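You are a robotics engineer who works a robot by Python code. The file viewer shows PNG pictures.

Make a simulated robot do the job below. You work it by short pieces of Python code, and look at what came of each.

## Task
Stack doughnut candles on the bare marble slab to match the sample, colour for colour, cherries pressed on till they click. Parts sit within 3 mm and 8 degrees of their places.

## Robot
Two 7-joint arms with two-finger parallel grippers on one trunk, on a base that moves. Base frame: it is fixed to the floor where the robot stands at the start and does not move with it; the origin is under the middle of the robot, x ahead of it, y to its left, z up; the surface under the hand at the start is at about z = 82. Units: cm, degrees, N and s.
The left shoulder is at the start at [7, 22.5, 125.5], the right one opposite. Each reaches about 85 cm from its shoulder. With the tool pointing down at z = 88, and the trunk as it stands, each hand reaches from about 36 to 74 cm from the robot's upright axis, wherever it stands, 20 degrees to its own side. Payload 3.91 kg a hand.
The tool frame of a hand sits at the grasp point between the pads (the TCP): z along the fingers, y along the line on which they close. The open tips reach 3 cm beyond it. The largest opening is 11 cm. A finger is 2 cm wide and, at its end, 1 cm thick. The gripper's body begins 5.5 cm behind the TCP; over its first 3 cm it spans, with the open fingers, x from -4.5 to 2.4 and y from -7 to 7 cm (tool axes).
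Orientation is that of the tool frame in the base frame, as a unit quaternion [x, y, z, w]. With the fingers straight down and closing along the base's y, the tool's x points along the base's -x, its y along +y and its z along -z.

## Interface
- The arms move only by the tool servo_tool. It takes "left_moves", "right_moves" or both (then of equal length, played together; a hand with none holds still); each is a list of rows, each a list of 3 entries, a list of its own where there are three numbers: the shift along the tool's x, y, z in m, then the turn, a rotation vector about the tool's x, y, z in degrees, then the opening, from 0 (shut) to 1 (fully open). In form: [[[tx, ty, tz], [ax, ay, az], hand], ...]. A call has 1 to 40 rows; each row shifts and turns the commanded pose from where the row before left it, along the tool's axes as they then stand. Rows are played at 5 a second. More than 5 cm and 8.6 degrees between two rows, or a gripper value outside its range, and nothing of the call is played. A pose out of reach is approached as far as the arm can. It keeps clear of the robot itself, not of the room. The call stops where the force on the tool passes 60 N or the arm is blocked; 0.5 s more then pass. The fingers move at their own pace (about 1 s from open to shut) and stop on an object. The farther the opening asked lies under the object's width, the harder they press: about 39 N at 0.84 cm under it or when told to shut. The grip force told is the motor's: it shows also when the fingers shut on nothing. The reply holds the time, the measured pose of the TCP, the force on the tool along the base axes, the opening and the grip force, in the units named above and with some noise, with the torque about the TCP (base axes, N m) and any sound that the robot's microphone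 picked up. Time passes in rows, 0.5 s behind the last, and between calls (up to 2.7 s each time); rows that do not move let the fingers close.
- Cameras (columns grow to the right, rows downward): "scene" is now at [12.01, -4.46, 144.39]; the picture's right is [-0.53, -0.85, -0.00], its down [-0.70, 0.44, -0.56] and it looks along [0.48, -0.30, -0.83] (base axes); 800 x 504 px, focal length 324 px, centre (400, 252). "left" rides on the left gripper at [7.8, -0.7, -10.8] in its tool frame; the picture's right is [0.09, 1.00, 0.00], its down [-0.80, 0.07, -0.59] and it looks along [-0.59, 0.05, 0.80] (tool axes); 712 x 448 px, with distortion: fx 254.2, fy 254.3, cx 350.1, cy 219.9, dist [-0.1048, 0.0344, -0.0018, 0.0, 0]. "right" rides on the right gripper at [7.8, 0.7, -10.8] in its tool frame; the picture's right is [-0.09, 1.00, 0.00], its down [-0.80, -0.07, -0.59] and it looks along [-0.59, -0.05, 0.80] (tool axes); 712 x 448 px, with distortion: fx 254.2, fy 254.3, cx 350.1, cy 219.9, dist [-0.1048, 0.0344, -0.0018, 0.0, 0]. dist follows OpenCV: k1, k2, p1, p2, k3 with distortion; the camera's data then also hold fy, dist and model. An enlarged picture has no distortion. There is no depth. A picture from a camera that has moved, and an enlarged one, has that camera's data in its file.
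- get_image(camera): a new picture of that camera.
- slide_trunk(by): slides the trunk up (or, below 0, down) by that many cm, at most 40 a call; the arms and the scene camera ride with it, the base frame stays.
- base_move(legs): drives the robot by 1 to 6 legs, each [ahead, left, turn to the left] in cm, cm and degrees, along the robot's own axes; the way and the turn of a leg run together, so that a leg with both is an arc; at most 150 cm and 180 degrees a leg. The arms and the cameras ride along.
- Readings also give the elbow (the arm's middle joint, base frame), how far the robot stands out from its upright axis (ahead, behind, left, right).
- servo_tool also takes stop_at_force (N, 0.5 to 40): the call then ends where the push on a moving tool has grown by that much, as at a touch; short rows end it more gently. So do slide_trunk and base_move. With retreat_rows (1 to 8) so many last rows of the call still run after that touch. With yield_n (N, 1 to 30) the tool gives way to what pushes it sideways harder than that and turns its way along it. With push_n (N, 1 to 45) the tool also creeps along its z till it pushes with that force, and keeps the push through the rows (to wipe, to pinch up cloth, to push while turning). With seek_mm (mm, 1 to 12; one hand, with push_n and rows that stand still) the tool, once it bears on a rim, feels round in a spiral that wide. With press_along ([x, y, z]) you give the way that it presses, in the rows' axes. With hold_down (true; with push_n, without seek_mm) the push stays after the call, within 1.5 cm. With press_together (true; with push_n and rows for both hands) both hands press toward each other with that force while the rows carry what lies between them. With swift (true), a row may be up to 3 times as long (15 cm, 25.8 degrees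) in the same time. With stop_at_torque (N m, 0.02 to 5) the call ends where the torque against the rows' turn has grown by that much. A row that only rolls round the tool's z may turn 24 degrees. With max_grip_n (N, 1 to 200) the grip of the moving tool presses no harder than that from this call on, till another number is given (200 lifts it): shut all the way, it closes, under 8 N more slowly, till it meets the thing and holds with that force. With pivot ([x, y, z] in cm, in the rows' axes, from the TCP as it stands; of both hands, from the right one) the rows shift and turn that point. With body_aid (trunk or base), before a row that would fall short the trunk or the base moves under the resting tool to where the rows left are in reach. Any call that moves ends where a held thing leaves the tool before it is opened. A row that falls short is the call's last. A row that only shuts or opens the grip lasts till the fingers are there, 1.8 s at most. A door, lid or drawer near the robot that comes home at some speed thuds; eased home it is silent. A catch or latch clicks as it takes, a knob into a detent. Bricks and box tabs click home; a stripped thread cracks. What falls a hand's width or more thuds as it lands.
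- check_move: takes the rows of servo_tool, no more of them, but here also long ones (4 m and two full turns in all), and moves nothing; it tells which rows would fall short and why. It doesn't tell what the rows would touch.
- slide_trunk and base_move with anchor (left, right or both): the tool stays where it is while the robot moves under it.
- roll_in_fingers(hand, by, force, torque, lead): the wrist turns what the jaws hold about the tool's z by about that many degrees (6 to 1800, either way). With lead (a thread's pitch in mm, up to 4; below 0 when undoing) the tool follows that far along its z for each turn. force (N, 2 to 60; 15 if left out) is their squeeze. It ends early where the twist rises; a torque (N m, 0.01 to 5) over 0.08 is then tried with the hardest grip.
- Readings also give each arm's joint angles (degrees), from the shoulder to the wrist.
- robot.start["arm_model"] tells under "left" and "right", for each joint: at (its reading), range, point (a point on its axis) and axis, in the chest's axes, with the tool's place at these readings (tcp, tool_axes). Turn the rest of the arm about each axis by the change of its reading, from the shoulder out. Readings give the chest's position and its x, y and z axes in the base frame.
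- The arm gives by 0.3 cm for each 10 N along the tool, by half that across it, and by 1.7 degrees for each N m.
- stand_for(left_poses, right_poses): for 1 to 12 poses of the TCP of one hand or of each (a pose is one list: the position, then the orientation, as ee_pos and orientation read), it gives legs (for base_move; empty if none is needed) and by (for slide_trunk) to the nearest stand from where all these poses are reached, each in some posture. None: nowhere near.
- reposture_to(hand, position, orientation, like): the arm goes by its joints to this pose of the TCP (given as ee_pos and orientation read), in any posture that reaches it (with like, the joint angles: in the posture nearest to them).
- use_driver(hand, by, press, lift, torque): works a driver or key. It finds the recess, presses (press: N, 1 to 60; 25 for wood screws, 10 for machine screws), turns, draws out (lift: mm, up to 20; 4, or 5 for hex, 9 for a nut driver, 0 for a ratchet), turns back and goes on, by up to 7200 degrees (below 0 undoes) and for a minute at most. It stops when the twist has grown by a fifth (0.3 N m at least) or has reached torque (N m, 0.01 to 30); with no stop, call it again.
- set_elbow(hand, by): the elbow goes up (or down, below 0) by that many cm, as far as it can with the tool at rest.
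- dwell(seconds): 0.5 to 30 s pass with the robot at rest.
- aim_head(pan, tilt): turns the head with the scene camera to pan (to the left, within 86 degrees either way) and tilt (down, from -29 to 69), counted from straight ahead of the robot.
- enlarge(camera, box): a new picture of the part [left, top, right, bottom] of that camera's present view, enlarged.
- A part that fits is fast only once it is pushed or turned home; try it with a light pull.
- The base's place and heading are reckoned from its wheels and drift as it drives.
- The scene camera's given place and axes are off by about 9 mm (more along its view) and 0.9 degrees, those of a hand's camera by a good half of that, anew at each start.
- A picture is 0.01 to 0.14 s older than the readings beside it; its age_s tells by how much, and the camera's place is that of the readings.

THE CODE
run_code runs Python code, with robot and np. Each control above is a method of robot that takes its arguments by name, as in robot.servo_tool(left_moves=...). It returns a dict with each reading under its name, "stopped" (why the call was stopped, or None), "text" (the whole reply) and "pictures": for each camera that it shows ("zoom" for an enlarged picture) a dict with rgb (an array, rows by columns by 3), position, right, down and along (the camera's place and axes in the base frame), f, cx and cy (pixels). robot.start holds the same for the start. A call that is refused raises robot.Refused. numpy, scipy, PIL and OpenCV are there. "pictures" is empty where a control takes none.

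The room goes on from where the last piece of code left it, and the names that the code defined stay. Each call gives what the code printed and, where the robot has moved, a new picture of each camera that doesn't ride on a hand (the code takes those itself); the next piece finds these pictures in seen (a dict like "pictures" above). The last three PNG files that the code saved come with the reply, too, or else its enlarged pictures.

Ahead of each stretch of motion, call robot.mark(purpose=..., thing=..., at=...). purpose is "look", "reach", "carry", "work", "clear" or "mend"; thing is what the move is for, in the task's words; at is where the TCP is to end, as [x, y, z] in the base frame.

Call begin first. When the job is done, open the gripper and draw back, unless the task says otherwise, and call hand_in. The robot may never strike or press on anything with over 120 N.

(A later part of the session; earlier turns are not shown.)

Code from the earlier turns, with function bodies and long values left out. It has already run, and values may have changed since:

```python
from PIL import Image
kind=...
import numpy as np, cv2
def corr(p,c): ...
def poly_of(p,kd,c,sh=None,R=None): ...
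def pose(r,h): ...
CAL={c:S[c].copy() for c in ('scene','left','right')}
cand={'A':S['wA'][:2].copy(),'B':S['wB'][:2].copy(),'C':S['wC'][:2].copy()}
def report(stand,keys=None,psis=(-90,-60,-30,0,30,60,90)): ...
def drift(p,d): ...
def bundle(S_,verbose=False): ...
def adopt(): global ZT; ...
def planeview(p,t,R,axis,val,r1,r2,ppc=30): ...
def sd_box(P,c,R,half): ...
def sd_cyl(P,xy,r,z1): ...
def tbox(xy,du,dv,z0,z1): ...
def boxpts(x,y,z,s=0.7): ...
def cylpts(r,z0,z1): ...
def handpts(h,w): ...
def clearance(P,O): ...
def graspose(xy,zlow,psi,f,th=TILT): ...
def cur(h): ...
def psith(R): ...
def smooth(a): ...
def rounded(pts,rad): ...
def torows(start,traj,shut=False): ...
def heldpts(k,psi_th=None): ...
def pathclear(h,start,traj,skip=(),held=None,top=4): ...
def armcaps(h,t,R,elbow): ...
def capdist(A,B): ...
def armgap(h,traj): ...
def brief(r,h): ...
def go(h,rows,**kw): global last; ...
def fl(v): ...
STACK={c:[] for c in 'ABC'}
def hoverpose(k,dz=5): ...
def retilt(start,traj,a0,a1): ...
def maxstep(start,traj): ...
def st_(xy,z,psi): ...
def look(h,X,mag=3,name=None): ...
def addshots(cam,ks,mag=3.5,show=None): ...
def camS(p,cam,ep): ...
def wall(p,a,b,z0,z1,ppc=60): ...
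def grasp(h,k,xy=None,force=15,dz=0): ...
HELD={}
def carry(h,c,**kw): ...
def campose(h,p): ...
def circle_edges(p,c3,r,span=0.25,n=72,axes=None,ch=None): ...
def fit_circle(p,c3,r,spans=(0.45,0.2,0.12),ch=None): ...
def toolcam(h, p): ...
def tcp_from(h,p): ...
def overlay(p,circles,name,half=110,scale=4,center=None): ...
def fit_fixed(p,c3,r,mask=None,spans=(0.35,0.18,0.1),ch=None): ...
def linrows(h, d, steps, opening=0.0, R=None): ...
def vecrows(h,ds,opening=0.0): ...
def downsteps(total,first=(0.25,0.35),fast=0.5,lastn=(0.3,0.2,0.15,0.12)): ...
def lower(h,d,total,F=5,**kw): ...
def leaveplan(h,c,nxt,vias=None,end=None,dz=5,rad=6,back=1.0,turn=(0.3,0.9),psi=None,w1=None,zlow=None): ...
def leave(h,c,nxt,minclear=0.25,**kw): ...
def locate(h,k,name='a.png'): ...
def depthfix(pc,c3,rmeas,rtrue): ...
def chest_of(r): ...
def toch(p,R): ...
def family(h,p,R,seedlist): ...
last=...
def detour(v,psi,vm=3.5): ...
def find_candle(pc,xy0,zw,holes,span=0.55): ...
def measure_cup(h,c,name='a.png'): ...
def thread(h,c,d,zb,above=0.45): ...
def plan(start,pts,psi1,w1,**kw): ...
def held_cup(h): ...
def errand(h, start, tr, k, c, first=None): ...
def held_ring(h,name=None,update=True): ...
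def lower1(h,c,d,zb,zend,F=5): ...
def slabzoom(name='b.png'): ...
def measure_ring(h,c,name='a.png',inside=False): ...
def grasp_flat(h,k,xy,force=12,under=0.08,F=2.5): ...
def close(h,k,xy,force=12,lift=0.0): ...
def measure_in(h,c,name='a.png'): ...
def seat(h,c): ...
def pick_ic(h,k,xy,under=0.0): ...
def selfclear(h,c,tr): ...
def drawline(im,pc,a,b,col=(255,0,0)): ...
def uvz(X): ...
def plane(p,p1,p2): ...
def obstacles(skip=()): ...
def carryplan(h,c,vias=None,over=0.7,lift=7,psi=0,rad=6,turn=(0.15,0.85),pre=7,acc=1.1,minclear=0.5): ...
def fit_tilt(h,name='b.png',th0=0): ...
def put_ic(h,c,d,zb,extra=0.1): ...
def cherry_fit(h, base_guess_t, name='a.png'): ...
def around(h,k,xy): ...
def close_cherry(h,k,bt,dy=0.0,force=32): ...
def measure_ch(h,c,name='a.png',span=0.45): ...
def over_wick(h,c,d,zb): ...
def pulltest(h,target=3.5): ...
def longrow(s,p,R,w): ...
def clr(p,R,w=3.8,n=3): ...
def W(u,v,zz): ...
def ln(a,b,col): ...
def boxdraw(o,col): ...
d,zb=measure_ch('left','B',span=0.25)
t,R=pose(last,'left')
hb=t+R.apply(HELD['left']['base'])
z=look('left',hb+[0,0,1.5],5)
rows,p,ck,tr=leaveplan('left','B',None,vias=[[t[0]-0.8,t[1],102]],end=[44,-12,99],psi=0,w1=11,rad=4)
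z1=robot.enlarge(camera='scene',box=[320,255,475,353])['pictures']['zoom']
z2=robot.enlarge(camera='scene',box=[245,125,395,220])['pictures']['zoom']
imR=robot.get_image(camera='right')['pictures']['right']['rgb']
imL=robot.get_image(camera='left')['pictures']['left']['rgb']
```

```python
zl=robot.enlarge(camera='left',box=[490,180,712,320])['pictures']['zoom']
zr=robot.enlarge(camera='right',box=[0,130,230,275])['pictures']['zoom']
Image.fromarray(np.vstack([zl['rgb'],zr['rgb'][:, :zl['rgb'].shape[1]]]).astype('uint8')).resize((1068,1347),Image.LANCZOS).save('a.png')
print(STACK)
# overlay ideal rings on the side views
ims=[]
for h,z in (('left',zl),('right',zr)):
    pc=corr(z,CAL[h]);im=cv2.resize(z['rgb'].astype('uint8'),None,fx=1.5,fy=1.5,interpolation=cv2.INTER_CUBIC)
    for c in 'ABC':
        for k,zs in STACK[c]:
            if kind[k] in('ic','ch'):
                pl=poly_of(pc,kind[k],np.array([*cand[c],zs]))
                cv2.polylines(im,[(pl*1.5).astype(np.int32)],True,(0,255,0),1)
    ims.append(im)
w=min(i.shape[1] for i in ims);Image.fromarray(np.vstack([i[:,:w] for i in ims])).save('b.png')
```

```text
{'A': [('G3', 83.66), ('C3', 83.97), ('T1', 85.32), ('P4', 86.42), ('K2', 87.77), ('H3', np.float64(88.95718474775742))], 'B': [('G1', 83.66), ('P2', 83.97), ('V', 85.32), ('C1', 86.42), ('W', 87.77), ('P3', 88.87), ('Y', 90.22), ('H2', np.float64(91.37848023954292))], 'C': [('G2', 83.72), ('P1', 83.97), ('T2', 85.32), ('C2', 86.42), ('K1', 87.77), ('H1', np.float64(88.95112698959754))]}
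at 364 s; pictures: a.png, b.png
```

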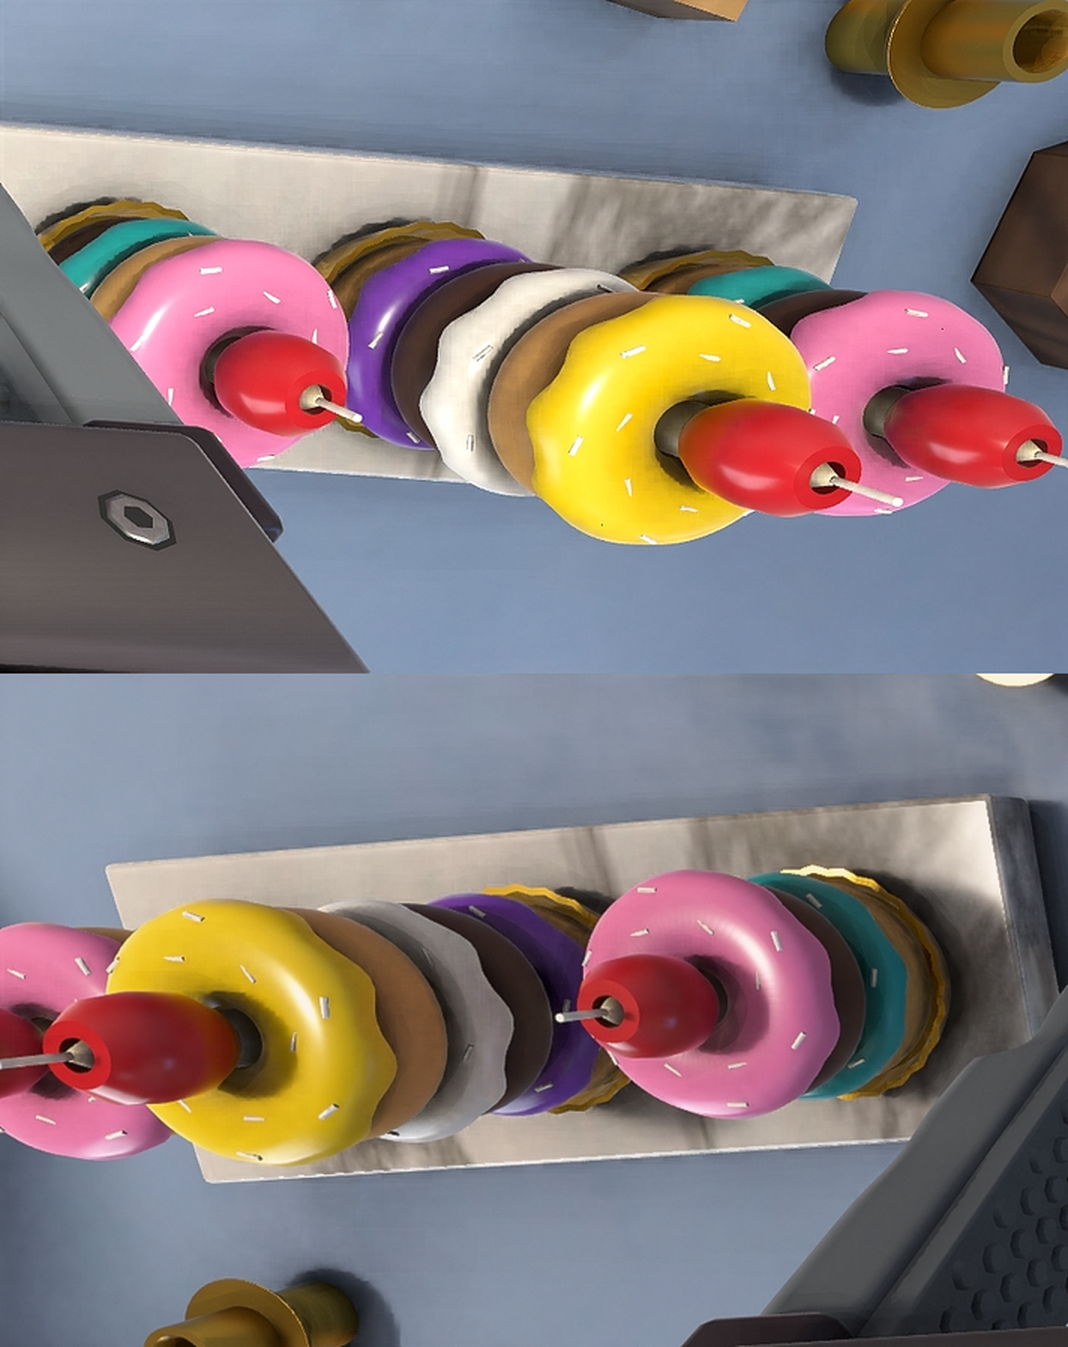

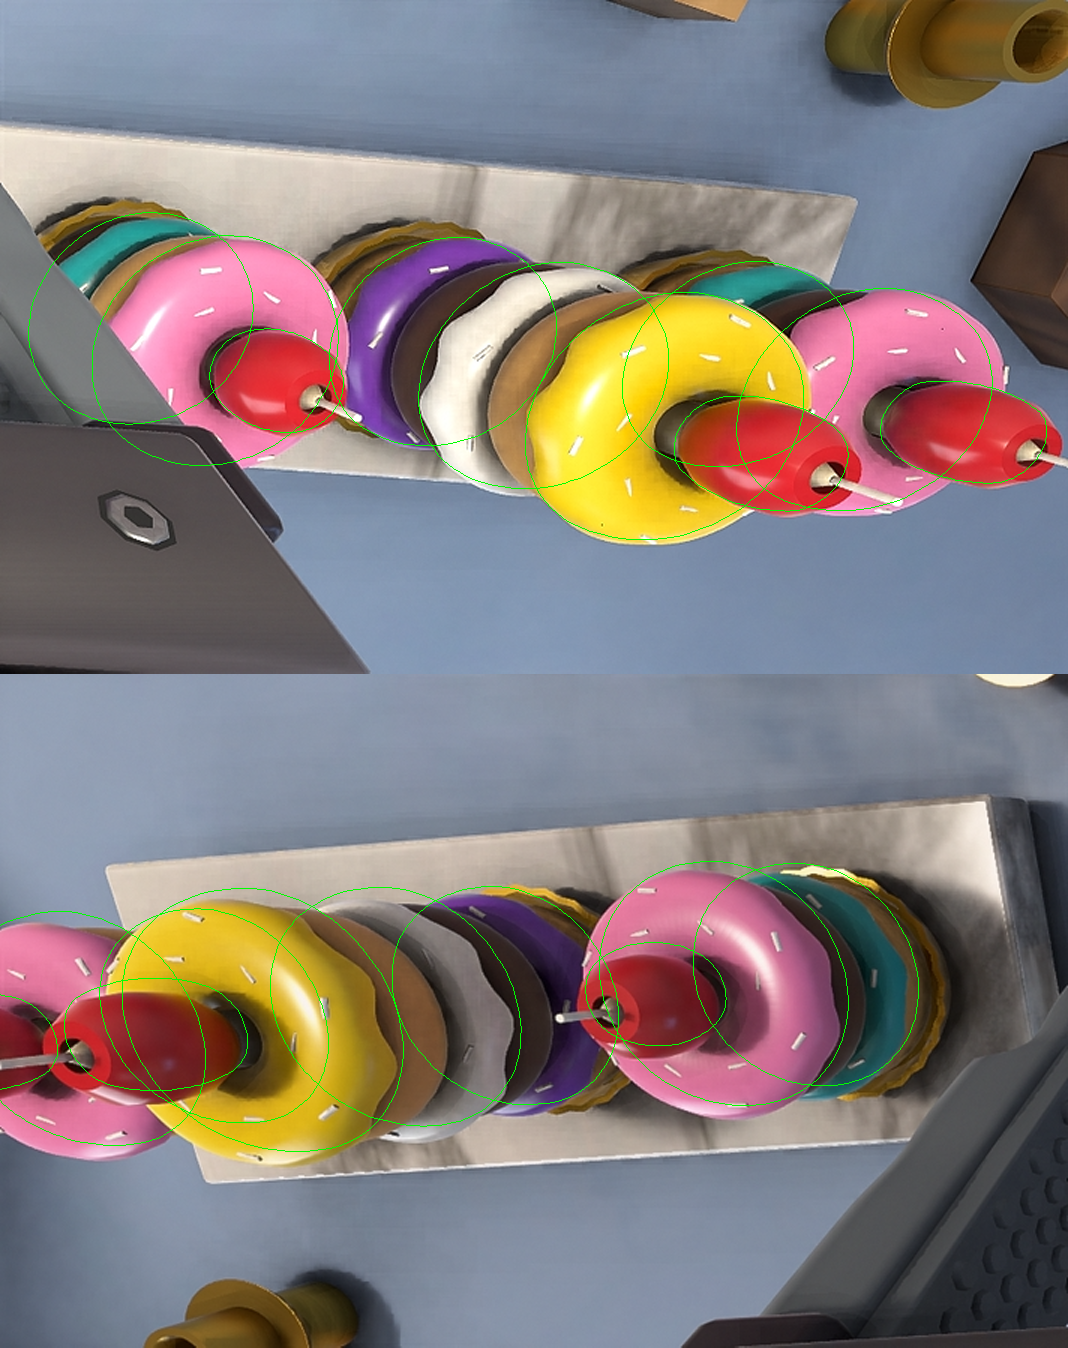

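Request:
hand_in()

```text
Handed in.
```

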